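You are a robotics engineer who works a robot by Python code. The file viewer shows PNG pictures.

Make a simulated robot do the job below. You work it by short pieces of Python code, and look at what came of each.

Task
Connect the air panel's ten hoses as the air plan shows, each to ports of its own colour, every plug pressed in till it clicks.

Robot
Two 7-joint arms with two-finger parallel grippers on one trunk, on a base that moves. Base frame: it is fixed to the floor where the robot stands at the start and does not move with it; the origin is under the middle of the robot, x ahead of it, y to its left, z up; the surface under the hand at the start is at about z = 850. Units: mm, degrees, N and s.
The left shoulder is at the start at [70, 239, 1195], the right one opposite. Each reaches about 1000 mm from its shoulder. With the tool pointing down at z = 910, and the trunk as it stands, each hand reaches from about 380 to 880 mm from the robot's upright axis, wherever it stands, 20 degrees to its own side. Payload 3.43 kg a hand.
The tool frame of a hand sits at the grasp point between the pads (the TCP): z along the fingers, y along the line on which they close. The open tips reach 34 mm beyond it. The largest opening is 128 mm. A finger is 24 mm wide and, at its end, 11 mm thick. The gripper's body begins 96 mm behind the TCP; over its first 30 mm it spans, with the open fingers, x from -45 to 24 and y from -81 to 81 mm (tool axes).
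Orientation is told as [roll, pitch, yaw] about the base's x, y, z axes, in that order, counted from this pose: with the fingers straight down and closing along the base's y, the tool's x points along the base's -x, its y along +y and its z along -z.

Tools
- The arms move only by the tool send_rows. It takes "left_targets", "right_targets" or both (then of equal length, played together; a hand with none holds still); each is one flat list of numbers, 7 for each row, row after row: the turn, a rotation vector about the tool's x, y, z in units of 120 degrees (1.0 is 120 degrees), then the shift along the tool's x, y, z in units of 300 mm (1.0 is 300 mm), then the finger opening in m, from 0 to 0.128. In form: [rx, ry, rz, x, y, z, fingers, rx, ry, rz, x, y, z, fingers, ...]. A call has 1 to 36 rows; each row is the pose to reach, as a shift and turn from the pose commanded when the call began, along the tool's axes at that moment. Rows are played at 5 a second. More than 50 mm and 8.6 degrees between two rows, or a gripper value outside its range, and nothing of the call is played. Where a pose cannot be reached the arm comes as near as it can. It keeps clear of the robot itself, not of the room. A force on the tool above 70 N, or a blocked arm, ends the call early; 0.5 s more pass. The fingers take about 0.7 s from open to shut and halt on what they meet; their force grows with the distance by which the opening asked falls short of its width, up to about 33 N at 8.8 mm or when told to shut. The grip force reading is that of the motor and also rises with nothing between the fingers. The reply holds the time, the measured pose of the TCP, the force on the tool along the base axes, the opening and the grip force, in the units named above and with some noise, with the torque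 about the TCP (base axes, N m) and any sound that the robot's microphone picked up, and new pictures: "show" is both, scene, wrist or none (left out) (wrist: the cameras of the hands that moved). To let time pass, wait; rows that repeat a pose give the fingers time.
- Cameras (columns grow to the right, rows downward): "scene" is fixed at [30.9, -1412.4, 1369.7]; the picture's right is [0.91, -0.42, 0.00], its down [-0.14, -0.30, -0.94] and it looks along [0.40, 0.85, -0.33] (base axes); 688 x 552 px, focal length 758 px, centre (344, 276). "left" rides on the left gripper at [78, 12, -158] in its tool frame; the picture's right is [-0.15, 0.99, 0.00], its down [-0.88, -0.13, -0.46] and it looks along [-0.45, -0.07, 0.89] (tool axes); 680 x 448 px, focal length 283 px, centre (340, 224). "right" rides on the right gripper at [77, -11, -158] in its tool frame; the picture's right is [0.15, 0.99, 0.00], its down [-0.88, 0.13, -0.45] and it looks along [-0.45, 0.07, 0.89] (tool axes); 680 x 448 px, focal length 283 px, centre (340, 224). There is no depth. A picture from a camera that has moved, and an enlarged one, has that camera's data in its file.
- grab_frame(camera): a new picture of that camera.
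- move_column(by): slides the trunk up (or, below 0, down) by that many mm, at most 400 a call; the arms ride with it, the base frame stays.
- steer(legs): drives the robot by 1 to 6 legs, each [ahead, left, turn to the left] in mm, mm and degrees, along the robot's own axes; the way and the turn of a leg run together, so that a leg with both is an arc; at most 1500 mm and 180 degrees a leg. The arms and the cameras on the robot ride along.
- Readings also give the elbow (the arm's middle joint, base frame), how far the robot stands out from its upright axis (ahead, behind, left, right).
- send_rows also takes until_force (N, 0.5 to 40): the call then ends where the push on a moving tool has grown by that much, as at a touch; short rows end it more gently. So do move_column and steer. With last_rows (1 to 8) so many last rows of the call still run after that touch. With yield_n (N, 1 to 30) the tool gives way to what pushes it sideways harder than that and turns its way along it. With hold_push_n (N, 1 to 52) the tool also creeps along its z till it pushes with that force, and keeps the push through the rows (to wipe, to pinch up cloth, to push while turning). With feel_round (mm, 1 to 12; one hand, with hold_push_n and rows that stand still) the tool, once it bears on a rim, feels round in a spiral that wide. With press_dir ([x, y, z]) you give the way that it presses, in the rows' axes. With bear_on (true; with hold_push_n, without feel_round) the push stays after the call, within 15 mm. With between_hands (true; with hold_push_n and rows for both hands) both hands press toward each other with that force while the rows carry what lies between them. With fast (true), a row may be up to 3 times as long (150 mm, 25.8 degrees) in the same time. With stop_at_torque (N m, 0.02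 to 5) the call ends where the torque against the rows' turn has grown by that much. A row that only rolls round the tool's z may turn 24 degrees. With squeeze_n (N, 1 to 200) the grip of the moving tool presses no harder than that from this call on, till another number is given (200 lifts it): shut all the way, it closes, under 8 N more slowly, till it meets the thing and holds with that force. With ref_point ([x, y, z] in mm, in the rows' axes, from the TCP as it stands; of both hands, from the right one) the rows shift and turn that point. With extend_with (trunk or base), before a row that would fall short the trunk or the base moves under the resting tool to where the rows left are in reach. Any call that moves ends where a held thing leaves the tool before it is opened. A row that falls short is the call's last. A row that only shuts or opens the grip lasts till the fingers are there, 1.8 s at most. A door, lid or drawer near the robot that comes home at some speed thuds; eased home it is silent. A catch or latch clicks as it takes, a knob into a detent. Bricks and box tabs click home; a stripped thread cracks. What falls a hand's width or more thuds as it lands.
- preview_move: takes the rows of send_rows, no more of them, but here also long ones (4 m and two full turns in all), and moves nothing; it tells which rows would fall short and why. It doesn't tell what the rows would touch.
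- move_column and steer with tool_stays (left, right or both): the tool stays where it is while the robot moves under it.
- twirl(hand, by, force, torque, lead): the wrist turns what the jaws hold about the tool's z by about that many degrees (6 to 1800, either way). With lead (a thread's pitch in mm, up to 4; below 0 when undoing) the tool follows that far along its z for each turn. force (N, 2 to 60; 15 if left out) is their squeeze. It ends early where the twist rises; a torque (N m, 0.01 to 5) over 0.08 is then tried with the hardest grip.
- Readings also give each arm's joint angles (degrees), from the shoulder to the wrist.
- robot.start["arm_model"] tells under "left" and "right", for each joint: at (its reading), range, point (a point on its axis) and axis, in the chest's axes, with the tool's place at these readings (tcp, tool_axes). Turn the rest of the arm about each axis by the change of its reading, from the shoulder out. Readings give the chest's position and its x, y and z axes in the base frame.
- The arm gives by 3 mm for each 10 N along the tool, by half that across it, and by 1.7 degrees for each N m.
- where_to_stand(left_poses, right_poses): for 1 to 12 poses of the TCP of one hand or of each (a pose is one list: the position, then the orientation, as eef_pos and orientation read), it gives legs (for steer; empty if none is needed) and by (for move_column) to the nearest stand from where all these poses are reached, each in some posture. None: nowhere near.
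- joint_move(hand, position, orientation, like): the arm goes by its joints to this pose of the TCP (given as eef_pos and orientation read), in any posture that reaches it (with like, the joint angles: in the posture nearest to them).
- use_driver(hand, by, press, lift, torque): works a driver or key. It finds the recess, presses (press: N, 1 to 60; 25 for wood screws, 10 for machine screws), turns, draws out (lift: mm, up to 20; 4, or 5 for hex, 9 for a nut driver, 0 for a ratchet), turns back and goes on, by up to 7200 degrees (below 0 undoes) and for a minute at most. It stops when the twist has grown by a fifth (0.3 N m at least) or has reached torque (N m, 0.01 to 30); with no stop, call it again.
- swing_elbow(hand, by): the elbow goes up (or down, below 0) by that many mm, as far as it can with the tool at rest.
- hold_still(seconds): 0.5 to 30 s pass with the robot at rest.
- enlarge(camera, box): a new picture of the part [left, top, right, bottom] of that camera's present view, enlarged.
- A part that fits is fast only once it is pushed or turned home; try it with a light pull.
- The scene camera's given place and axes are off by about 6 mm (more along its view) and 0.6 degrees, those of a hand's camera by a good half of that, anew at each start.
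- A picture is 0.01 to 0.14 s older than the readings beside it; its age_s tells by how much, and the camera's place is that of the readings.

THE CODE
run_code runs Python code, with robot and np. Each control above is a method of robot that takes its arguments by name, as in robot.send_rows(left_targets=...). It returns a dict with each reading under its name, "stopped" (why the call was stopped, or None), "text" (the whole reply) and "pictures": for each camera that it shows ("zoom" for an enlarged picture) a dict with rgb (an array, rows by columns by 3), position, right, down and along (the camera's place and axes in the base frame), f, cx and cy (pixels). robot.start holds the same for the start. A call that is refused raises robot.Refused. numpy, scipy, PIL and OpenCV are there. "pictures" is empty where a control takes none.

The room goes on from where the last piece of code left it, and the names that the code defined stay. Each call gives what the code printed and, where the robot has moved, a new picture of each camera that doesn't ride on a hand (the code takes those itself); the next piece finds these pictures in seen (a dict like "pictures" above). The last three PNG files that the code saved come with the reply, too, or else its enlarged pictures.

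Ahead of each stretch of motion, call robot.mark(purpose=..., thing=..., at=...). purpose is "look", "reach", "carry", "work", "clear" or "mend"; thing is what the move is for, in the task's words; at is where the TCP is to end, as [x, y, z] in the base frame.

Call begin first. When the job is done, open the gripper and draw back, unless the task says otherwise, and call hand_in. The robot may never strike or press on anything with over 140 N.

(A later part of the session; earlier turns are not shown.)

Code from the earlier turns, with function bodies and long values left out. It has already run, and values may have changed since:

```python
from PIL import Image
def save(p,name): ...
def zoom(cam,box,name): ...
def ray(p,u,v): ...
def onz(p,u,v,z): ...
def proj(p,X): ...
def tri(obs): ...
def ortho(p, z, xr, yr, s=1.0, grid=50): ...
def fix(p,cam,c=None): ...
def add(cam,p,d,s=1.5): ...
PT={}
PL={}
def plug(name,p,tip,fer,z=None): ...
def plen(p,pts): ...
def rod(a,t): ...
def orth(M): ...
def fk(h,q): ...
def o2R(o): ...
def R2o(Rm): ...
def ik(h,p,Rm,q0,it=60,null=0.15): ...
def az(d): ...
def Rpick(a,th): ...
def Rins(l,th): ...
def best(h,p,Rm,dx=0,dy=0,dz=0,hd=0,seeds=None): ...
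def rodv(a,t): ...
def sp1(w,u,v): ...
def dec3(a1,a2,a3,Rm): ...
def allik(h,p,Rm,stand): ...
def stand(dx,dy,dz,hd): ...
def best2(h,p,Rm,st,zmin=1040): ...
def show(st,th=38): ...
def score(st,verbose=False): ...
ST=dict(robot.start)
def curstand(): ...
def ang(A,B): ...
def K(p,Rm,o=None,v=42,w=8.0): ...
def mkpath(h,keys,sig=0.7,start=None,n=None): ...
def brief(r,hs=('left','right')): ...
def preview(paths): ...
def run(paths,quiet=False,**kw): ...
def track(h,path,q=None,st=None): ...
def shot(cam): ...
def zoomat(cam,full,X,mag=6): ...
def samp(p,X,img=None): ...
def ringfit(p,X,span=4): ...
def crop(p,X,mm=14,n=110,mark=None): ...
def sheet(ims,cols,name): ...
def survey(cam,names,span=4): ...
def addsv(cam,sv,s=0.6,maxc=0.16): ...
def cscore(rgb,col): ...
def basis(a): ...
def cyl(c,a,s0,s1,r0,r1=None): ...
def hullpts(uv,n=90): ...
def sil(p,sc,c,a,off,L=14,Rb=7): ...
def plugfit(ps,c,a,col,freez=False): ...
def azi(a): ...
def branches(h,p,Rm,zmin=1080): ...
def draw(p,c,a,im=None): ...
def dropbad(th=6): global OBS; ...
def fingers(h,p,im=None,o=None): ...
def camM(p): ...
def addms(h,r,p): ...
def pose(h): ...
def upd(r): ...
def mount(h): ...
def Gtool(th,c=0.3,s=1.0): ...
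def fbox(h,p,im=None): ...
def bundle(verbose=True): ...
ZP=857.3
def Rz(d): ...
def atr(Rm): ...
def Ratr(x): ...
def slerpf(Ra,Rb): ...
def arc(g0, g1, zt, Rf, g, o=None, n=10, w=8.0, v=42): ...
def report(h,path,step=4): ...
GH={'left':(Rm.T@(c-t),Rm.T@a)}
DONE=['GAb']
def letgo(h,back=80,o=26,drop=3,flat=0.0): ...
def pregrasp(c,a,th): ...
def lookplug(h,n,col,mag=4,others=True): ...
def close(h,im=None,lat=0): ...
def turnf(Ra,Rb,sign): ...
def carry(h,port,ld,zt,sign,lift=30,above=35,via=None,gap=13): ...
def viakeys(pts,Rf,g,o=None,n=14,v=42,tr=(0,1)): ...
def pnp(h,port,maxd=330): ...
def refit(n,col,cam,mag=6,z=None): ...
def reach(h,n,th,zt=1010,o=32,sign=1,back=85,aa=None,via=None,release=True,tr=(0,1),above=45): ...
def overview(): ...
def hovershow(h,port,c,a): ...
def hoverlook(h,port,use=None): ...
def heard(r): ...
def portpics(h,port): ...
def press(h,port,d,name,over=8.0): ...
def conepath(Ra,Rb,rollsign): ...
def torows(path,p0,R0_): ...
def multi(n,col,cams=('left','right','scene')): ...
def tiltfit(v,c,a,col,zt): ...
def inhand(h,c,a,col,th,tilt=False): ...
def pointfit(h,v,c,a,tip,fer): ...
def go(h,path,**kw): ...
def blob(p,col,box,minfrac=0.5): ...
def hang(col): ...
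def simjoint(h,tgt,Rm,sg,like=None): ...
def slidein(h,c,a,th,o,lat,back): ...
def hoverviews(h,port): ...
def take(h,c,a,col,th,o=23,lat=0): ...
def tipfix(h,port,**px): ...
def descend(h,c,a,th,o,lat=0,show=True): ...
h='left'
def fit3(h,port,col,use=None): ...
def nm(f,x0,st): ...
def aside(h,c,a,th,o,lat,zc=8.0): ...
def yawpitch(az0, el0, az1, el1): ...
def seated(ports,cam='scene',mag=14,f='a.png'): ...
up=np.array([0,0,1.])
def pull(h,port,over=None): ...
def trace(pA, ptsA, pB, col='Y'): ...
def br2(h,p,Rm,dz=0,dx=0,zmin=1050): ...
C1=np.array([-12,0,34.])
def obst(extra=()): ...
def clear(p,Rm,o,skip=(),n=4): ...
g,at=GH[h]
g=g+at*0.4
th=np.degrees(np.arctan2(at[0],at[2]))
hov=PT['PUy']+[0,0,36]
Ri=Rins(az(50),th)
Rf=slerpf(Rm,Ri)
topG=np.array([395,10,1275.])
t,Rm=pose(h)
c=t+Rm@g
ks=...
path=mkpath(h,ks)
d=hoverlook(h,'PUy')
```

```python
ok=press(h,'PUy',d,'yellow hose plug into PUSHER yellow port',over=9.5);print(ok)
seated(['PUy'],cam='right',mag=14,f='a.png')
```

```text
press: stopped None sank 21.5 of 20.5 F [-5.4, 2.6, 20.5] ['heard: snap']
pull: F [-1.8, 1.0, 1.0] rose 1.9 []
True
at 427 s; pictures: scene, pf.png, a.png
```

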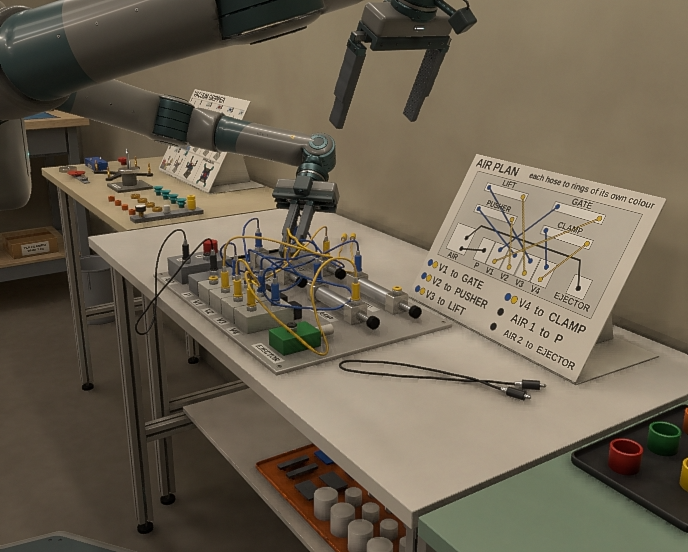

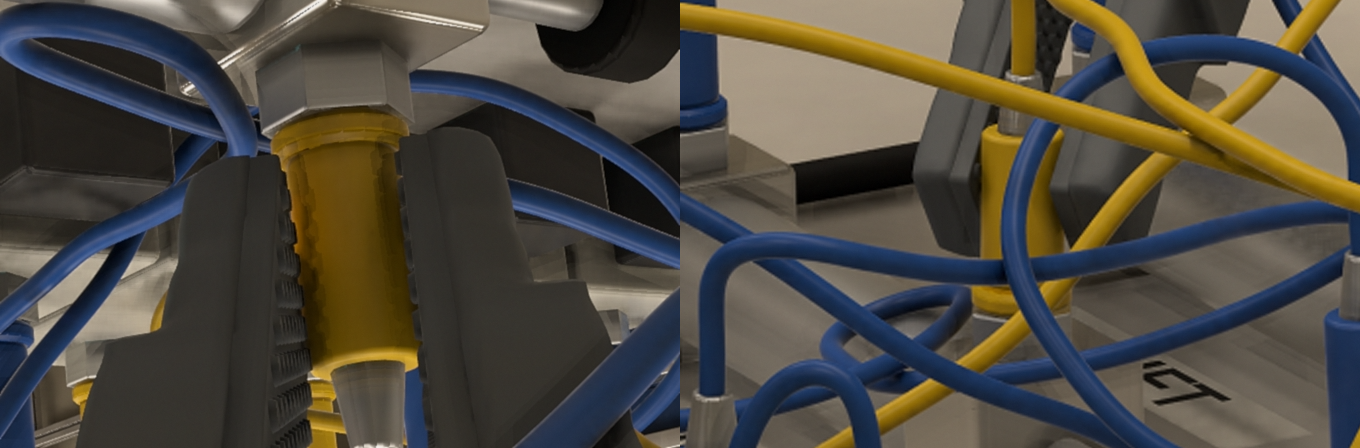

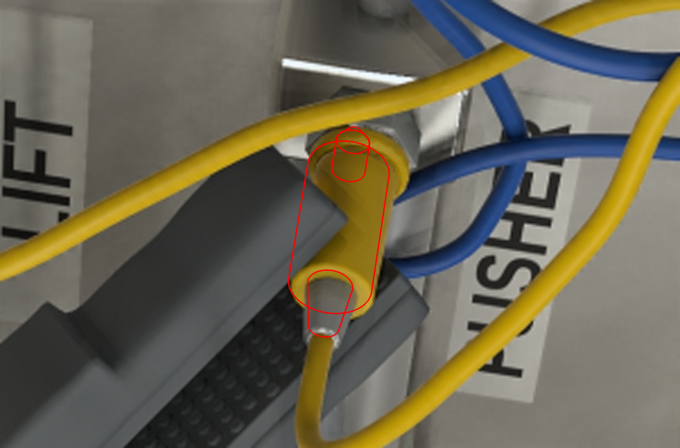

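```python
pull(h,'PUy')
v=refit('Y3b','Y','scene',14);v=refit('Y3a','Y','scene',14)
PL['Y3a']=(np.array([780,177,ZP]),az(60));PL['Y3b']=(np.array([799,171,ZP]),az(60))
TH=38
path,pg=reach(h,'Y3b',TH,zt=1050,o=22,sign=1,back=110,via=[[680,70,1045],[760,120,1000]]);report(h,path)
for p,Rm,o in path[::2]: print(np.round(p+Rm@Gtool(TH)),np.round(atr(Rm)),'cam',np.round(p+Rm@[78,12,-158]),clear(p,Rm,o,n=1,skip=('PUy',)))
for ld in (60,75,90,100):
    Ri=Rins(az(ld),38);p=PT['GAy']+[0,0,13]-Ri@Gtool(38);print(ld,br2(h,p,Ri),clear(p,Ri,12.5,n=2))
```

```text
pull: F [-1.4, 0.2, -2.8] rose -0.8 []
Y3b scene [794.72 164.15 857.3 ] 61.5 0.64
Y3a scene [774.21 169.78 857.3 ] 60.4 0.77
rows 23 max err 0.0 min margin 20 min elbow z 1144 end q [  80.    8. -116.   49. -131.   82.  118.]
every row is in reach
[539. -71. 919.] [-130.   52.  180.] cam [677.  75. 969.] [(np.float64(26.4), 'LIy', 'fing')]
[549. -59. 932.] [-130.   52.  180.] cam [687.  87. 982.] [(np.float64(26.5), 'LIy', 'fing')]
[577. -26. 965.] [-130.   52.  180.] cam [ 714.  120. 1016.] [(np.float64(33.1), 'LIy', 'tip')]
[ 608.    8. 1004.] [-130.   44.  179.] cam [ 740.  149. 1080.] [(np.float64(60.6), 'LIb', 'tip')]
[ 638.   36. 1031.] [-131.   29.  176.] cam [ 753.  157. 1154.] [(np.float64(83.1), 'LIb', 'tip')]
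[ 670.   62. 1043.] [-136.   14.  170.] cam [ 761.  154. 1205.] [(np.float64(109.3), 'LIb', 'tip')]
[ 706.   86. 1037.] [117.   3.  62.] cam [ 768.  140. 1227.] [(np.float64(123.0), 'LIb', 'tip')]
[ 743.  108. 1016.] [64. 17.  8.] cam [ 774.  120. 1220.] [(np.float64(140.0), 'LIb', 'tip')]
[768. 127. 986.] [61. 32.  3.] cam [ 767.   94. 1190.] [(np.float64(141.4), 'LIb', 'body')]
[782. 143. 945.] [60. 47.  1.] cam [ 754.   68. 1135.] [(np.float64(77.8), 'LIb', 'body')]
[790. 156. 901.] [60. 52.  0.] cam [ 752.   66. 1083.] [(np.float64(43.8), 'LIb', 'body')]
[793. 161. 885.] [60. 52.  0.] cam [ 755.   71. 1068.] [(np.float64(39.1), 'LIb', 'body')]
60 -  ||  - [(np.float64(58.3), 'GAb', 'body'), (np.float64(65.9), 'CLy', 'tip')]
75 18 [ 76  -4 -89  35 -63  66 104]  ||  18 [ 76  -4 -89  35 117 -66 -76] [(np.float64(59.1), 'GAb', 'body'), (np.float64(64.8), 'CLy', 'tip')]
90 26 [ 75   4 -90  56 -74  52 132]  ||  26 [ 75   4 -90  56 106 -52 -48] [(np.float64(61.1), 'GAb', 'body'), (np.float64(63.0), 'CLb', 'body')]
100 26 [  87    4 -114   65  -59   32  144]  ||  29 [ 75   7 -91  65  95 -46 -28] [(np.float64(61.5), 'GAb', 'body'), (np.float64(62.7), 'CLb', 'body')]
at 428 s; pictures: scene, 1535_zoom.png, 1537_zoom.png
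```

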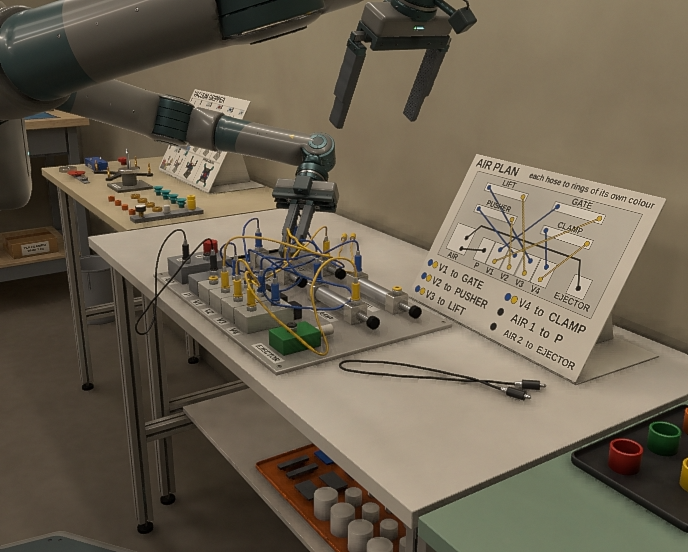

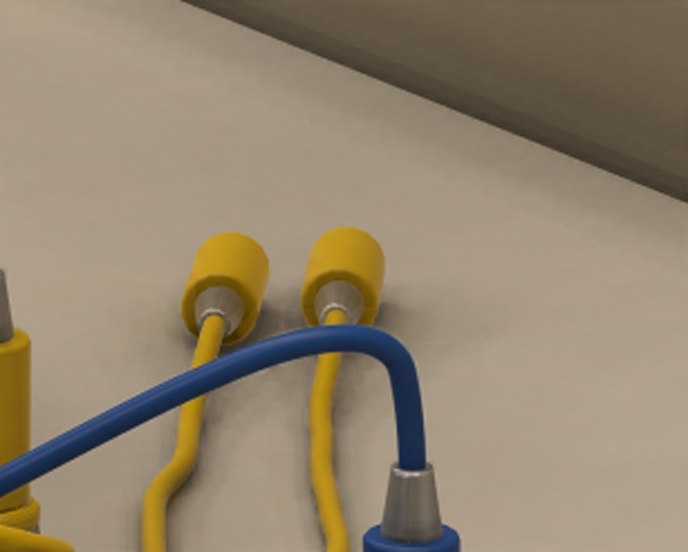

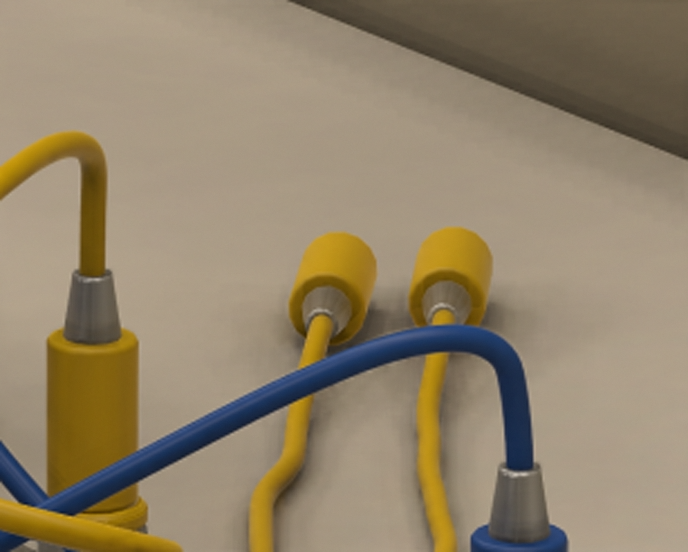

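```python
PL['Y3b']=(np.array([798,169,ZP])-az(60)*15,az(61))
path,pg=reach(h,'Y3b',TH,zt=1050,o=22,sign=1,back=110,via=[[680,65,1045],[752,105,1000]])
robot.mark(purpose='reach',thing='last yellow hose plug',at=(pg+az(60)*15).tolist())
r=go(h,path)
PL['Y3b']=(np.array([798,169,ZP]),az(61));c,a=lookplug(h,'Y3b','Y')
V=fix(zoomat(h,shot(h),c-a*15,4),h);save(V,'a.png');seated(['PUy'],cam='right',f='b.png')
```

```text
t 432.9 stopped: None
  left [775.3, 126.0, 909.2] [0.2, 51.7, -118.9] F [-1.0, 0.6, 0.4] T [0.01, 0.02, -0.02] open 23.0 grip 0.0 q [82.5, 6.5, -120.9, 52.2, -125.6, 82.5, 122.3] elb [442.2, 148.4, 1217.7]
  | left joints allow a turn about the tool's z of: [290.0, -60.0]
Y3b was [798.  169.  857.3] 61.0 now [796.73 168.34 857.3 ] 60.8 score 0.64
at 433 s; pictures: scene, pf.png, a.png, b.png
```

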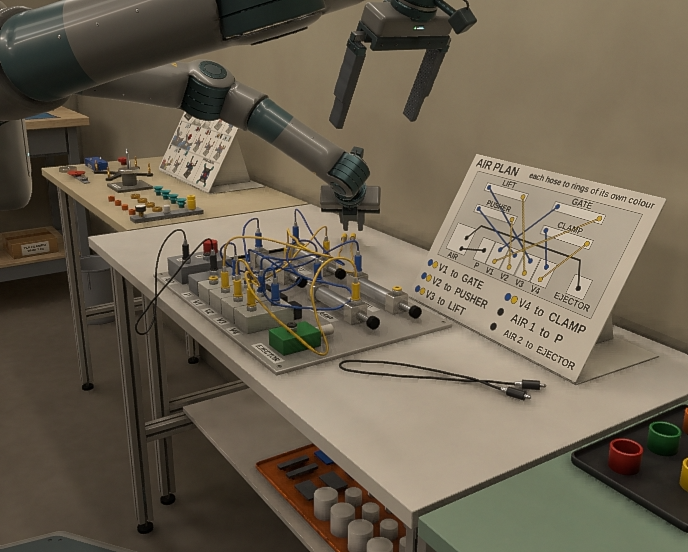

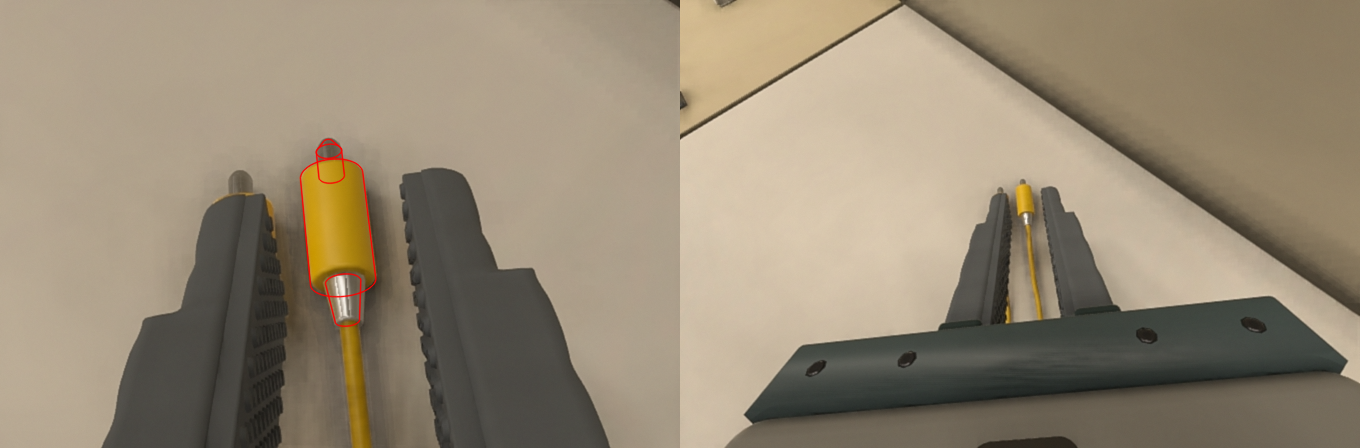

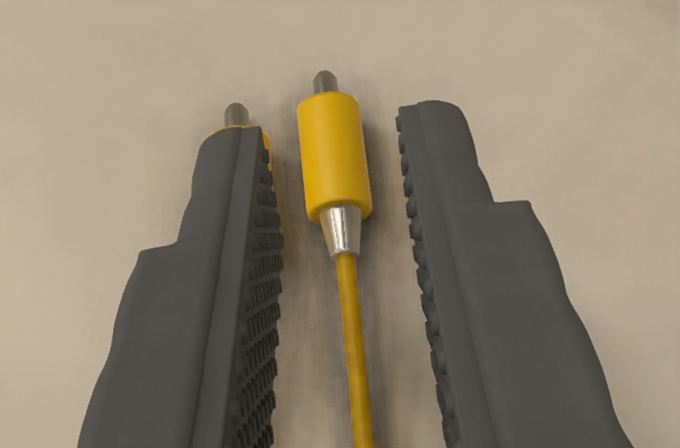

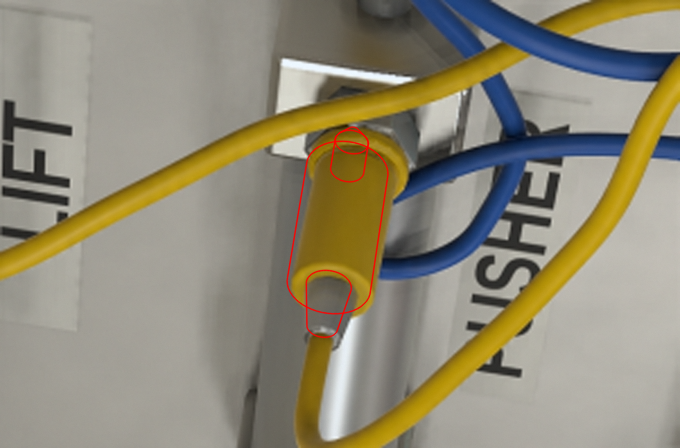

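```python
Rm=Rpick(a,TH);Y=Rm[:,1]
descend(h,c-a*30,a,TH,22,lat=6.5)
v1=fix(zoomat(h,shot(h),c-a*10,4),h);c,a_,s=plugfit([v1],c,a,'Y');print(c,azi(a_),s)
t,Rm=pose(h);pg=c-Rm@Gtool(TH);lat0=Y@(t-pg);back=a@(pg-t);print(lat0,back,'C1 z',(t+Rm@C1)[2])
if (t+Rm@C1)[2]<852.5 and s>0.4:
    keys=[K(t+up+Y*(-3.5-lat0),Rm,24,v=5),K(t+up+Y*(-2.8-lat0)+a*back*0.6,Rm,24,v=6),K(t+up*0.1+Y*(-0.5-lat0)+a*back,Rm,24,v=5)]
    r=run({h:mkpath(h,keys,sig=0.3)},quiet=True);print(r[h+'_force'])
im=inhand(h,c,a,'Y',TH);sheet([v1['rgb'],im],2,'pf.png');print(Gtool(TH))
```

```text
down: stopped [-0.21  0.44 -0.44] F [-1.4, -1.2, 1.1] C1 z 849.2
[796.76 167.38 857.3 ] 61.1 0.6724550724029541
5.55699791059774 28.973414169593962 C1 z 849.2468614268294
[-0.1, -0.4, 0.3]
tilt fit -33.0 0.55 flat score 0.69
in tool [-4.88 -0.22 32.13] [0.62 0.   0.78]
[-6.22  0.   30.76]
at 438 s; pictures: scene, pf.png
```

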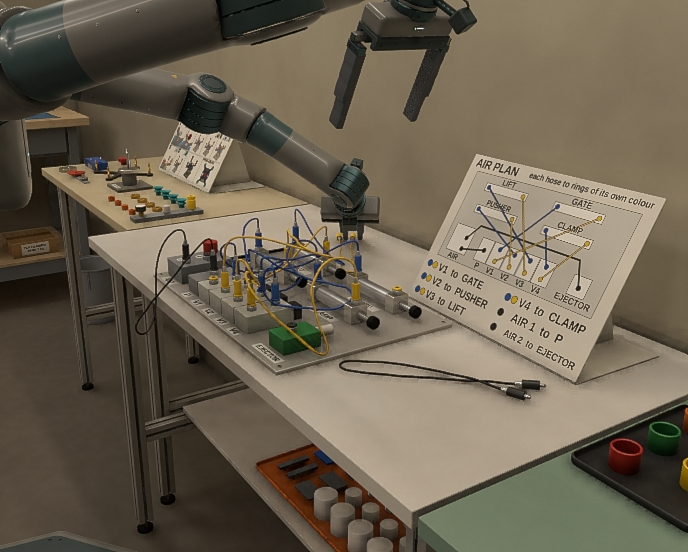

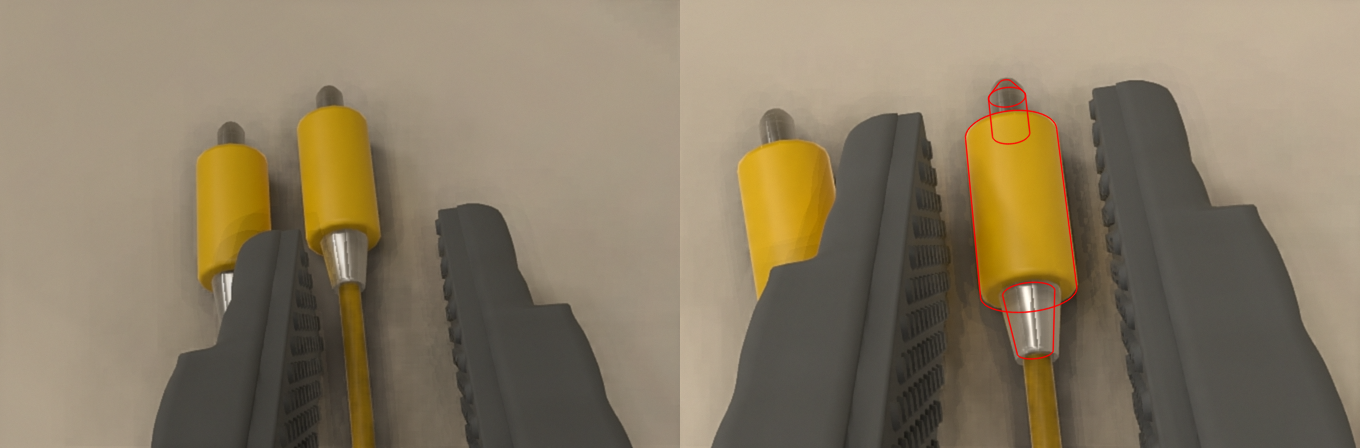

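```python
t,Rm=pose(h);r=run({h:[(t+a*1.3+[0,0,0.2],Rm,22),(t+a*1.3+[0,0,0.2],Rm,0),(t+a*1.3+[0,0,0.2],Rm,0)]},quiet=True);print('closed',r[h+'_opening'],r[h+'_grip_force'],r[h+'_force'])
im=inhand(h,c,a,'Y',TH);Image.fromarray(im).save('pg.png')
if 11<r[h+'_opening']<14:
    path=carry(h,'GAy',98,1060,-1,via=[[765,105,975],[715,-30,1050],[680,-180,1060],[664,-275,1015]]);report(h,path)
    print([clear(p,R_,12.5,n=1)[0][0] for p,R_,o in path])
    robot.mark(purpose='carry',thing='yellow hose plug to GATE yellow port',at=path[-1][0].tolist())
    r=go(h,path)
    d=hoverlook(h,'GAy');z2=zoom('scene',[290,170,470,314],'b.png')
```

```text
closed 12.4 33.4 [0.4, 0.7, 1.1]
tilt fit -8.0 0.48 flat score 0.5
in tool [-6.75  0.04 29.75] [ 0.61 -0.01  0.79]
rows 19 max err 0.0 min margin 19 min elbow z 1181 end q [ 75.   7. -87.  65. -86.  51. 150.]
every row is in reach
[np.float64(41.4), np.float64(44.9), np.float64(58.8), np.float64(81.6), np.float64(117.3), np.float64(133.3), np.float64(135.2), np.float64(132.7), np.float64(122.8), np.float64(123.6), np.float64(121.6), np.float64(110.7), np.float64(101.7), np.float64(99.9), np.float64(94.8), np.float64(75.0), np.float64(67.6), np.float64(66.1), np.float64(66.0)]
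t 443.1 stopped: None
  left [655.7, -270.7, 960.3] [-0.1, -37.9, -81.9] F [0.0, -0.1, -0.5] T [0.0, 0.0, 0.0] open 12.4 grip 33.1 q [71.1, 6.6, -79.5, 66.8, -93.3, 55.3, 151.1] elb [427.7, 144.8, 1163.3]
  | left joints allow a turn about the tool's z of: [320.0, -20.0]
 ring left 0.006 [ 0.85 -0.52  0.87] ok
 ring scene 0.01 [-0.17  0.04 -0.14] ok
 ring right 0.011 [1.07 0.2  0.27] ok
 depth scene 0.5 score 0.58 -0.04
 depth right 0.0 score 0.3 0.04
lambda 0.25 port - tip [  1.67  -0.02 -13.83] axis [-0. -0. -1.]
at 443 s; pictures: scene, pg.png, pf.png, b.png
```

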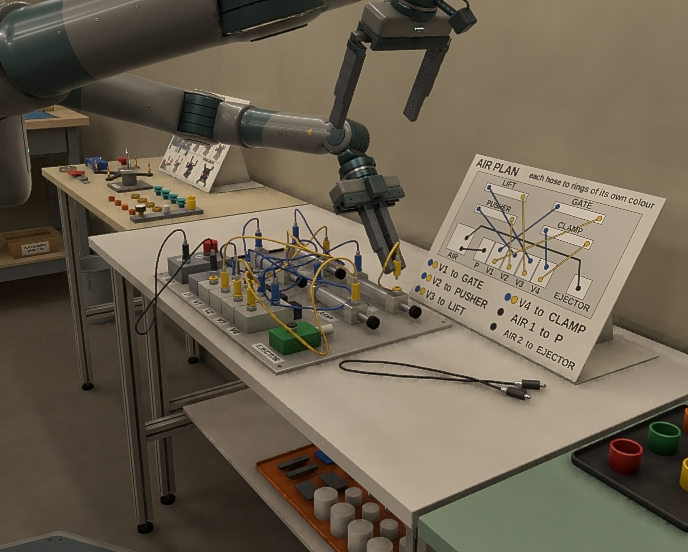

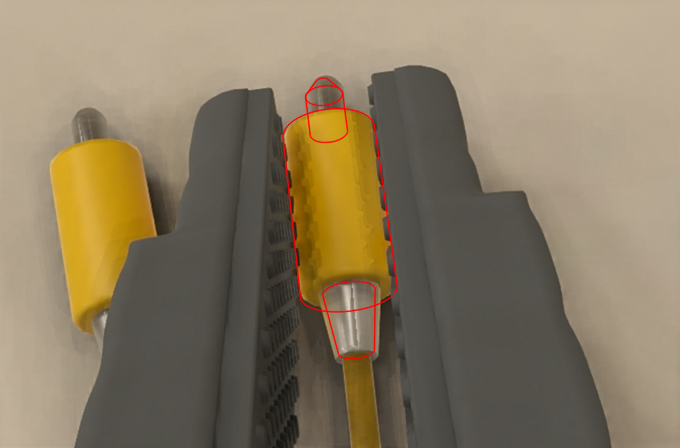

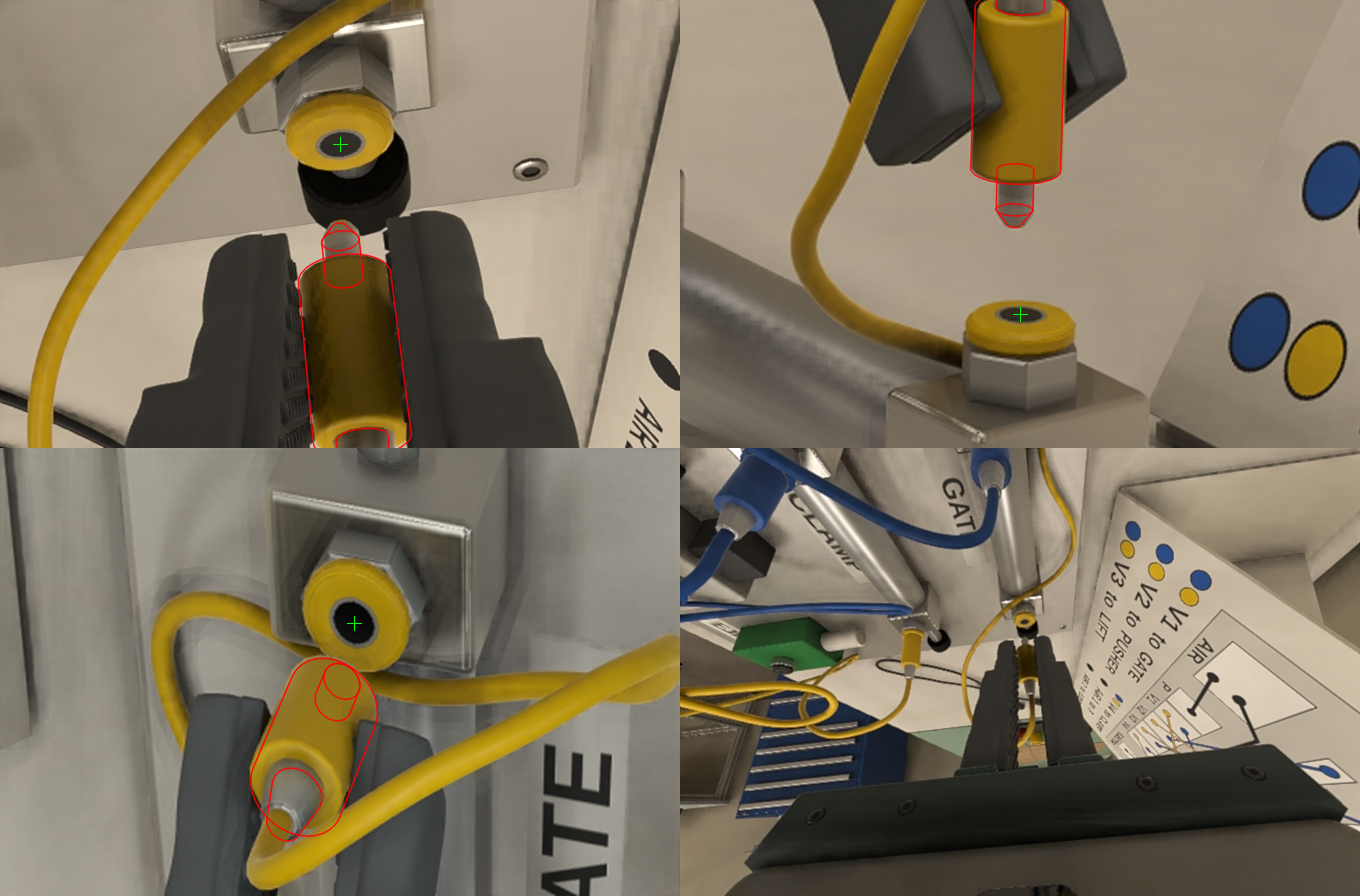

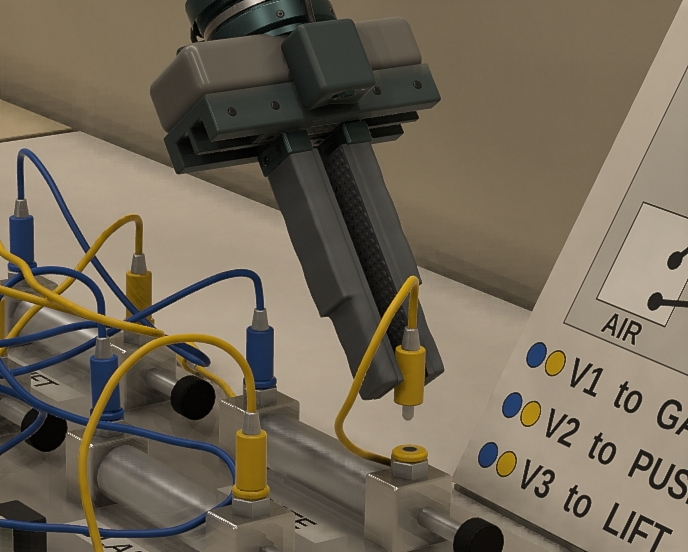

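```python
def pull(h,port,over=None):
    t1,Rm=pose(h);up=max(0,ST[h+'_force'][2])/2.55+1.9
    r=run({h:[(t1+[0,0,z],Rm,0) for z in ((up*.4,up*.8,up,up) if up>5 else (up,up))]},quiet=True);print('pull: F',r[h+'_force'],'rose',round(pose(h)[0][2]-t1[2],1),heard(r))
    if port not in DONE: DONE.append(port)
ok=press(h,'GAy',d,'yellow hose plug into GATE yellow port',over=9.5);print(ok)
seated(['GAy'],f='a.png')
z2=zoom('scene',[290,215,380,287],'b.png');z1=zoom('right',[180,130,320,250],'c.png')
```

```text
press: stopped None sank 24.4 of 23.3 F [-1.2, 0.4, 14.3] ['heard: snap']
pull: F [-1.5, -0.7, 2.3] rose 1.2 []
True
at 447 s; pictures: scene, a.png, b.png, c.png
```

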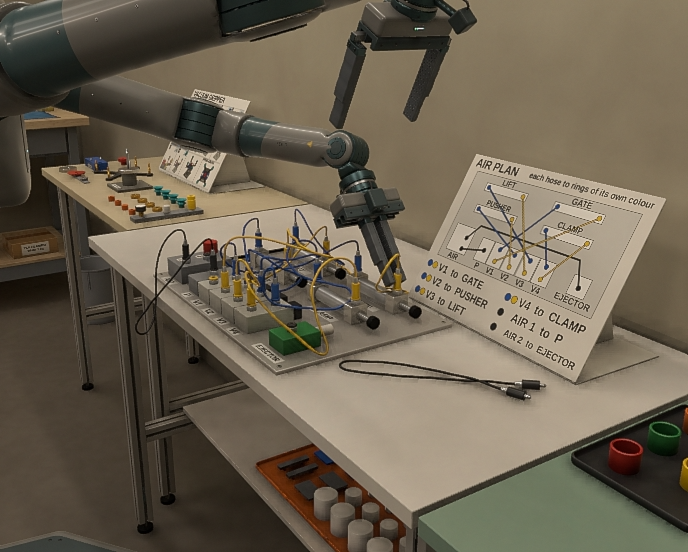

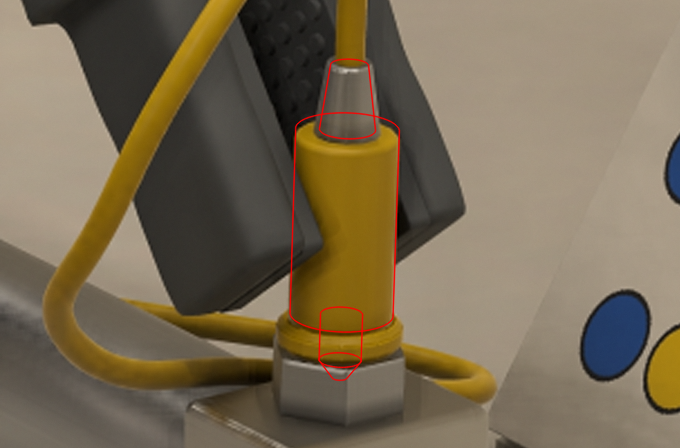

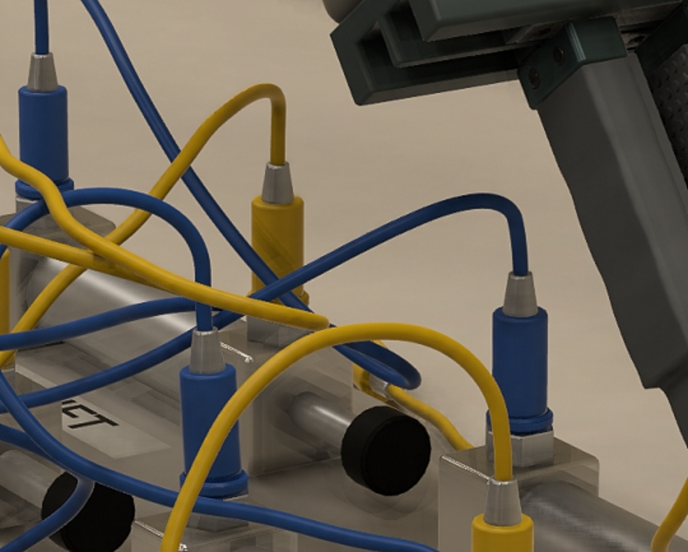

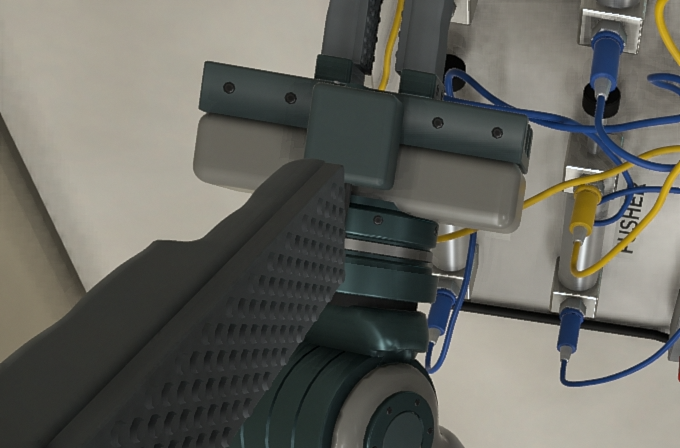

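```python
t,Rm=pose(h);r=run({h:[(t+up*3.5,Rm,0)]*2},quiet=True);print(r[h+'_force'],heard(r))
z2=zoom('scene',[325,252,360,280],'b.png');Z2=fix(z2,'scene')
for z in (857,864): print(z,onz(fix(zoomat('scene',shot('scene'),np.array([672,-30,860]),14),'scene'),344,276,z))
sl=shot(h);save(sl,'a.png')
```

```text
[-1.3, -2.1, -1.4] []
857 [676.02 -21.26 857.  ]
864 [667.2  -40.22 864.  ]
at 447 s; pictures: scene, b.png, a.png
```

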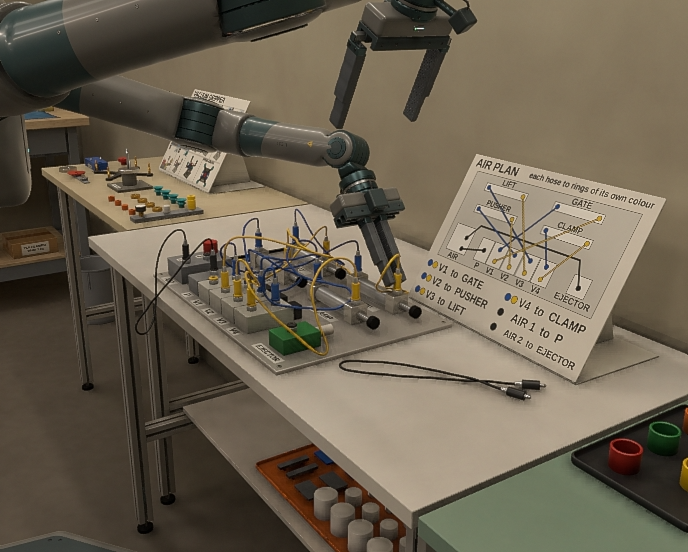

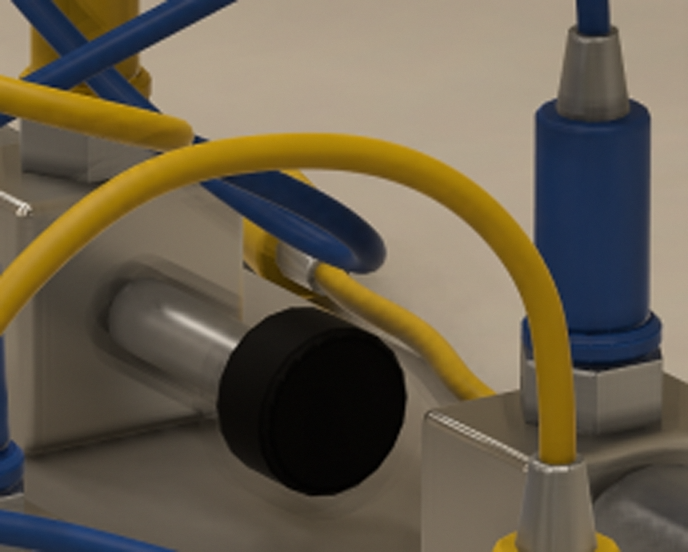

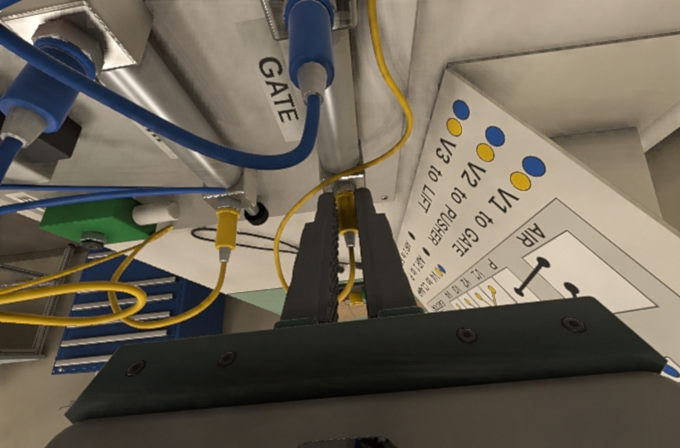

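```python
rf=onz(Z2,283,252,ZP);fe=onz(Z2,315,272,ZP);print(rf,fe,azi(rf-fe),onz(Z2,420,335,853))
c=rf+az(98)*13;PL['Y3a']=(c,az(98));print(c)
for th in (42,46,50):
    for aa in (92,100):
        pg,pre,Rp=pregrasp(c+az(8)*14,az(aa),th);print(th,aa,'L',br2('left',pg,Rp),' R',br2('right',pg,Rp),clear(pg,Rp,22,n=2))
for th in (42,46):
  for ld in (30,36,42,48,54):
    Ri=Rins(az(ld),th);p=PT['V1y']+[0,0,13]-Ri@Gtool(th,s=4);print('V1y',th,ld,clear(p,Ri,12.5,n=3))
```

```text
[676.34 -11.33 857.3 ] [676.71 -20.71 857.3 ] 92.3 [683.8 -38.5 853. ]
[674.53   1.55 857.3 ]
42 92 L -  ||  -  R 28 [ 70   5 -91  42 -52  52 -78]  ||  28 [ 70   5 -91  42 128 -52 102] [(np.float64(14.6), 'GAb', 'back'), (np.float64(25.2), 'LIy', 'body')]
42 100 L -  ||  -  R 18 [ 69  -4 -83  21 -55  68 -93]  ||  18 [ 69  -4 -83  21 125 -68  87] [(np.float64(11.9), 'GAb', 'back'), (np.float64(32.3), 'LIy', 'body')]
46 92 L -  ||  -  R 27 [ 71   4 -92  42 -58  53 -73]  ||  27 [ 71   4 -92  42 122 -53 107] [(np.float64(23.8), 'LIy', 'body'), (np.float64(27.3), 'GAb', 'back')]
46 100 L -  ||  -  R 20 [ 71  -3 -89  25 -54  65 -88]  ||  20 [ 71  -3 -89  25 126 -65  92] [(np.float64(22.9), 'GAb', 'back'), (np.float64(30.4), 'LIy', 'body')]
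50 92 L  9 [  71  -14  -91   19 -131   98  128]  ||   9 [ 71 -14 -91  19  49 -98 -52]  R 26 [ 72   3 -92  43 -62  54 -68]  ||  26 [ 72   3 -92  43 118 -54 112] [(np.float64(22.9), 'LIy', 'body'), (np.float64(39.8), 'GAb', 'back')]
50 100 L -  ||  -  R 20 [ 72  -3 -89  28 -59  64 -83]  ||  20 [ 72  -3 -89  28 121 -64  97] [(np.float64(28.9), 'LIy', 'body'), (np.float64(34.3), 'GAb', 'back')]
V1y 42 30 [(np.float64(0.0), 'V1b', 'fing'), (np.float64(9.9), 'P', 'fing'), (np.float64(26.6), 'V2y', 'tip')]
V1y 42 36 [(np.float64(0.0), 'V1b', 'fing'), (np.float64(6.3), 'P', 'fing'), (np.float64(26.8), 'V2y', 'tip')]
V1y 42 42 [(np.float64(0.0), 'V1b', 'fing'), (np.float64(2.7), 'P', 'fing'), (np.float64(27.3), 'V2y', 'tip')]
V1y 42 48 [(np.float64(2.3), 'P', 'fing'), (np.float64(2.9), 'V1b', 'fing'), (np.float64(28.1), 'V2y', 'tip')]
V1y 42 54 [(np.float64(3.9), 'P', 'fing'), (np.float64(6.9), 'V1b', 'fing'), (np.float64(29.2), 'V2y', 'tip')]
V1y 46 30 [(np.float64(0.0), 'V1b', 'fing'), (np.float64(8.1), 'P', 'fing'), (np.float64(26.6), 'V2y', 'tip')]
V1y 46 36 [(np.float64(0.0), 'V1b', 'fing'), (np.float64(4.9), 'P', 'fing'), (np.float64(26.8), 'V2y', 'tip')]
V1y 46 42 [(np.float64(0.0), 'V1b', 'fing'), (np.float64(1.6), 'P', 'fing'), (np.float64(20.6), 'PUb', 'cam')]
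V1y 46 48 [(np.float64(0.0), 'P', 'fing'), (np.float64(2.8), 'V1b', 'fing'), (np.float64(20.5), 'PUb', 'cam')]
V1y 46 54 [(np.float64(0.3), 'P', 'fing'), (np.float64(6.6), 'V1b', 'fing'), (np.float64(19.9), 'PUb', 'cam')]
at 447 s; pictures: none, as the robot has not moved
```

```python
for th in (42,44):
  for ld in (-50,-45,-40,-35):
    Ri=Rins(az(ld),th);p=PT['V1y']+[0,0,13]-Ri@Gtool(th,s=4);print('V1y',th,ld,clear(p,Ri,12.5,n=3),br2('right',p,Ri).split('||')[1])
first,st,keys=letgo('left',95,o=24,drop=1)
Rpark=Rins(az(72),27);ppark=np.array([490,175,1160.])
keys+=viakeys([keys[-1]['p'],[600,-60,1130],ppark],slerpf(st[1],Rpark),np.zeros(3),None,n=8)
for i,k_ in enumerate(keys[2:]): k_['o']=24+(126-24)*min(1,(i+1)/5)
pL=first+mkpath('left',keys,start=st);report('left',pL)
TH=43;g=Gtool(TH);aa=az(93);pg,pre,Rp=pregrasp(c,aa,TH);pre=pg-aa*8+up*36
tR,RR=pose('right');print(atr(RR),atr(Rp),ang(RR,Rp))
Rf=conepath(RR,Rp,-1);g0=tR+RR@g
ks=viakeys([g0,[620,-230,1170],[668,-70,1040],pre+Rp@g+up*35],Rf,g,None,n=14,tr=(0,0.85))+[K(pre,Rp,24,v=22)]
for i,k_ in enumerate(ks[:-1]): k_['o']=127-(127-24)*min(1,(i+1)/9)
pR=mkpath('right',ks);report('right',pR)
for (p,R_,o),tr in list(zip(pR,track('right',pR)))[::3]: print(np.round(p+R_@g),np.round(atr(R_)),np.round(tr[0]),'cam',np.round(p+R_@[78,-12,-158]),clear(p,R_,o,n=1))
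```

```text
V1y 42 -50 [(np.float64(0.9), 'V2y', 'fing'), (np.float64(14.6), 'V1b', 'fing'), (np.float64(16.4), 'V2b', 'fing')]   38 [ 74  32 -97 105 112 -59 -69]
V1y 42 -45 [(np.float64(4.6), 'V2y', 'fing'), (np.float64(11.6), 'V1b', 'fing'), (np.float64(17.0), 'V2b', 'fing')]   41 [ 74  30 -96 103 114 -62 -74]
V1y 42 -40 [(np.float64(8.0), 'V2y', 'fing'), (np.float64(8.4), 'V1b', 'fing'), (np.float64(17.2), 'V2b', 'fing')]   44 [ 74  28 -96 100 115 -66 -79]
V1y 42 -35 [(np.float64(5.1), 'V1b', 'fing'), (np.float64(11.0), 'V2y', 'fing'), (np.float64(16.9), 'V2b', 'fing')]   44 [ 74  26 -96  97 116 -70 -83]
V1y 44 -50 [(np.float64(0.8), 'V2y', 'fing'), (np.float64(14.2), 'V2b', 'fing'), (np.float64(14.4), 'V1b', 'fing')]   39 [ 73  32 -97 104 114 -58 -72]
V1y 44 -45 [(np.float64(4.6), 'V2y', 'fing'), (np.float64(11.4), 'V1b', 'fing'), (np.float64(14.8), 'V2b', 'fing')]   42 [ 73  30 -96 101 116 -62 -77]
V1y 44 -40 [(np.float64(7.2), 'V2y', 'fing'), (np.float64(8.2), 'V1b', 'fing'), (np.float64(14.9), 'V2b', 'fing')]   45 [ 73  28 -96  99 117 -67 -81]
V1y 44 -35 [(np.float64(4.9), 'V1b', 'fing'), (np.float64(10.1), 'V2y', 'fing'), (np.float64(14.7), 'V2b', 'fing')]   44 [ 73  26 -95  96 118 -71 -85]
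rows 18 max err 0.0 min margin 20 min elbow z 1149 end q [ 96.  61. -87. 104. -61.  86. 116.]
every row is in reach
[ 99.75  27.39 179.58] [93. 47. -0.] 174.20836005868122
rows 28 max err 384.8 min margin 1 min elbow z 1091 end q [  59.    7.  -57.   53.   90.  -67. -171.]
right hand would fall short: row 14, 15, 16, 17, 18, 19, 20, 21, 22, 23, 24, 25, 26, 27, 28 (row 14: the arm would meet the other arm; short by 5.0 mm and 2.0 degrees; the last pose is in reach with the trunk moved by -300.0 mm; with extend_with the robot looks for a place from which the rows are in reach)
[ 561. -380. 1221.] [100.  28. 177.] [110.  52. -96.  87. 126. -87. -66.] cam [ 605. -537. 1349.] [(np.float64(281.9), 'CLy', 'tip')]
[ 582. -329. 1209.] [ 99.  30. 154.] [101.  47. -86.  85. 122. -87. -84.] cam [ 653. -476. 1336.] [(np.float64(253.5), 'CLy', 'tip')]
[ 603. -276. 1190.] [ 98.  33. 130.] [  94.   41.  -79.   82.  118.  -85. -104.] cam [ 694. -405. 1324.] [(np.float64(219.4), 'CLy', 'tip')]
[ 621. -227. 1168.] [ 97.  35. 106.] [  88.   35.  -72.   80.  113.  -84. -125.] cam [ 719. -334. 1315.] [(np.float64(201.1), 'GAy', 'tip')]
[ 638. -178. 1139.] [96. 38. 81.] [  82.   30.  -67.   77.  108.  -83. -148.] cam [ 729. -266. 1302.] [(np.float64(176.5), 'GAb', 'tip')]
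[ 653. -131. 1103.] [95. 41. 57.] [  76.   23.  -61.   73.  101.  -82. -171.] cam [ 724. -206. 1282.] [(np.float64(146.4), 'GAb', 'tip')]
[ 664.  -89. 1062.] [94. 43. 33.] [  68.   16.  -51.   70.   91.  -83. -171.] cam [ 706. -160. 1252.] [(np.float64(124.7), 'LIy', 'tip')]
[ 670.  -53. 1016.] [93. 46.  9.] [  65.   13.  -53.   67.   90.  -77. -171.] cam [ 676. -129. 1208.] [(np.float64(75.2), 'LIy', 'tip')]
[675. -11. 932.] [93. 47.  0.] [  61.    8.  -56.   58.   90.  -70. -171.] cam [ 667.  -92. 1122.] [(np.float64(26.1), 'LIy', 'fing')]
[675.  -6. 893.] [93. 47. -0.] [  59.    7.  -57.   53.   90.  -67. -171.] cam [ 667.  -87. 1084.] [(np.float64(14.7), 'LIy', 'fing')]
at 447 s; pictures: scene
```

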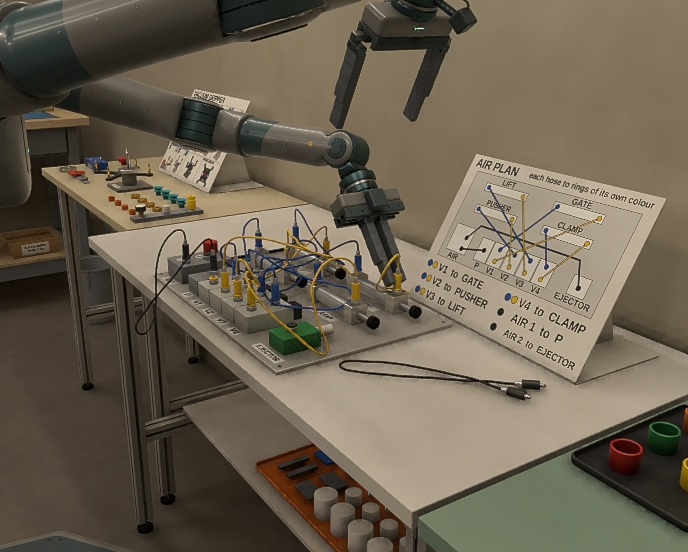

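```python
Rf=conepath(RR,Rp,1)
ks=viakeys([g0,[620,-230,1170],[668,-70,1040],pre+Rp@g+up*35],Rf,g,None,n=14,tr=(0,0.9))+[K(pre,Rp,24,v=22)]
for i,k_ in enumerate(ks[:-1]): k_['o']=127-(127-24)*min(1,(i+1)/9)
pR=mkpath('right',ks)
trR=track('right',pR);print(len(pR),max(x[1] for x in trR),min(x[2] for x in trR),np.round(trR[-1][0]))
lag=6;PR_=[(tR,RR,127)]*lag+pR;PL_=pL+[pL[-1]]*(len(PR_)-len(pL))
def armpts(hh,path):
    out=[]
    for (p,R_,o),tr in zip(path,track(hh,path)):
        P_=tr[3];segs=[(P_[1],P_[3]),(P_[3],P_[5]),(P_[5],p+R_[:,2]*34),(p+R_@[0,-81,-110],p+R_@[0,81,-110]),(p+R_@[0,0,-158],p+R_@[95,0,-158])]
        out.append(np.vstack([np.linspace(a_,b_,8) for a_,b_ in segs]))
    return out
from scipy.spatial.distance import cdist
print([int(cdist(a_,b_).min()) for a_,b_ in zip(armpts('left',PL_),armpts('right',PR_))])
print(preview({'left':PL_,'right':PR_}))
for (p,R_,o) in pR[::3]: print(np.round(p+R_@g),np.round(atr(R_)),'cam',np.round(p+R_@[78,-12,-158]),'ends',np.round(p+R_@[0,81,-110]),np.round(p+R_@[0,-81,-110]))
```

```text
29 5.888013387074614e-12 27.908010846516802 [ 64.   9. -70.  53. 102. -61. 115.]
[261, 260, 258, 257, 260, 271, 277, 269, 264, 268, 280, 297, 316, 338, 362, 385, 393, 384, 371, 358, 346, 335, 325, 316, 309, 304, 300, 298, 297, 299, 306, 307, 305, 305, 306]
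every row is in reach
[ 561. -380. 1221.] [ 100.   28. -178.] cam [ 597. -539. 1348.] ends [ 492. -461. 1344.] [ 653. -440. 1340.]
[ 582. -331. 1209.] [  99.   30. -157.] cam [ 586. -497. 1331.] ends [ 513. -390. 1344.] [ 669. -421. 1312.]
[ 602. -279. 1191.] [  98.   32. -134.] cam [ 573. -443. 1314.] ends [ 546. -318. 1338.] [ 672. -398. 1277.]
[ 620. -231. 1170.] [  97.   35. -112.] cam [ 565. -382. 1300.] ends [ 586. -256. 1327.] [ 662. -370. 1241.]
[ 636. -183. 1142.] [ 96.  37. -90.] cam [ 566. -315. 1285.] ends [ 632. -204. 1303.] [ 646. -332. 1205.]
[ 651. -137. 1108.] [ 96.  40. -67.] cam [ 579. -248. 1266.] ends [ 679. -165. 1265.] [ 628. -285. 1170.]
[ 663.  -95. 1068.] [ 95.  42. -45.] cam [ 602. -189. 1242.] ends [ 719. -139. 1214.] [ 612. -233. 1137.]
[ 669.  -60. 1025.] [ 94.  45. -22.] cam [ 632. -142. 1211.] ends [ 747. -126. 1151.] [ 600. -181. 1108.]
[674. -22. 961.] [93. 47. -2.] cam [ 663. -103. 1152.] ends [ 760. -114. 1064.] [ 598. -126. 1060.]
[675.  -6. 896.] [93. 47. -0.] cam [ 667.  -87. 1086.] ends [ 761. -100.  996.] [ 599. -109.  996.]
at 447 s; pictures: scene
```

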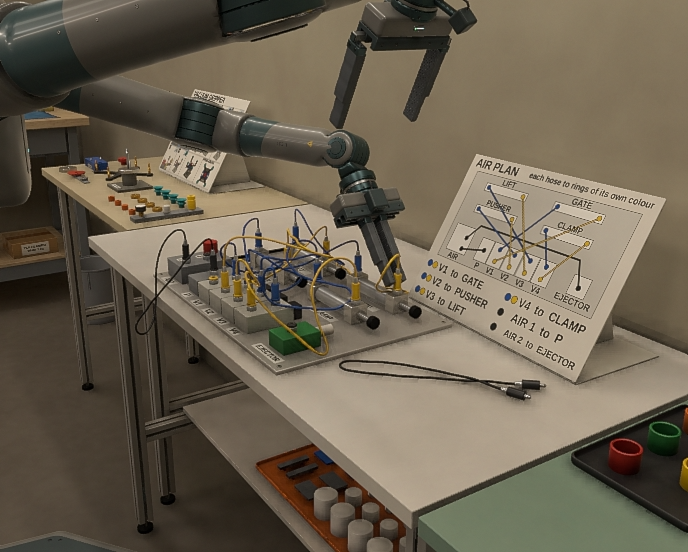

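```python
robot.mark(purpose='reach',thing='free plug of the GATE yellow hose (right hand; left hand lets go and draws back)',at=pg.tolist())
r=run({'left':PL_,'right':PR_});h='right'
c,a=lookplug(h,'Y3a','Y')
V=fix(zoomat(h,shot(h),c,3),h);sheet([V['rgb'],shot('left')['rgb']],2,'a.png');seated(['GAy'],f='b.png')
```

```text
t 455.4 stopped: None
  left [489.3, 176.9, 1160.0] [0.0, -26.9, -108.0] F [1.0, -0.2, 0.1] T [0.0, 0.04, -0.02] open 125.6 grip 0.2 q [82.8, 59.4, -67.5, 104.9, -65.8, 93.3, 121.2] elb [268.9, 481.9, 1274.8]
  right [676.4, -21.3, 919.3] [-0.2, 46.6, -87.3] F [-0.4, -0.4, -0.3] T [0.0, 0.0, 0.01] open 24.5 grip 0.1 q [77.5, 10.8, -102.5, 55.1, 135.8, -46.0, 106.3] elb [433.2, -403.3, 1196.2]
  | left joints allow a turn about the tool's z of: [300.0, -50.0] | right joints allow a turn about the tool's z of: [80.0, -280.0]
Y3a was [674.53   1.55 857.3 ] 98.0 now [682.69   3.25 857.3 ] 81.7 score 0.55
at 455 s; pictures: scene, pf.png, a.png, b.png
```

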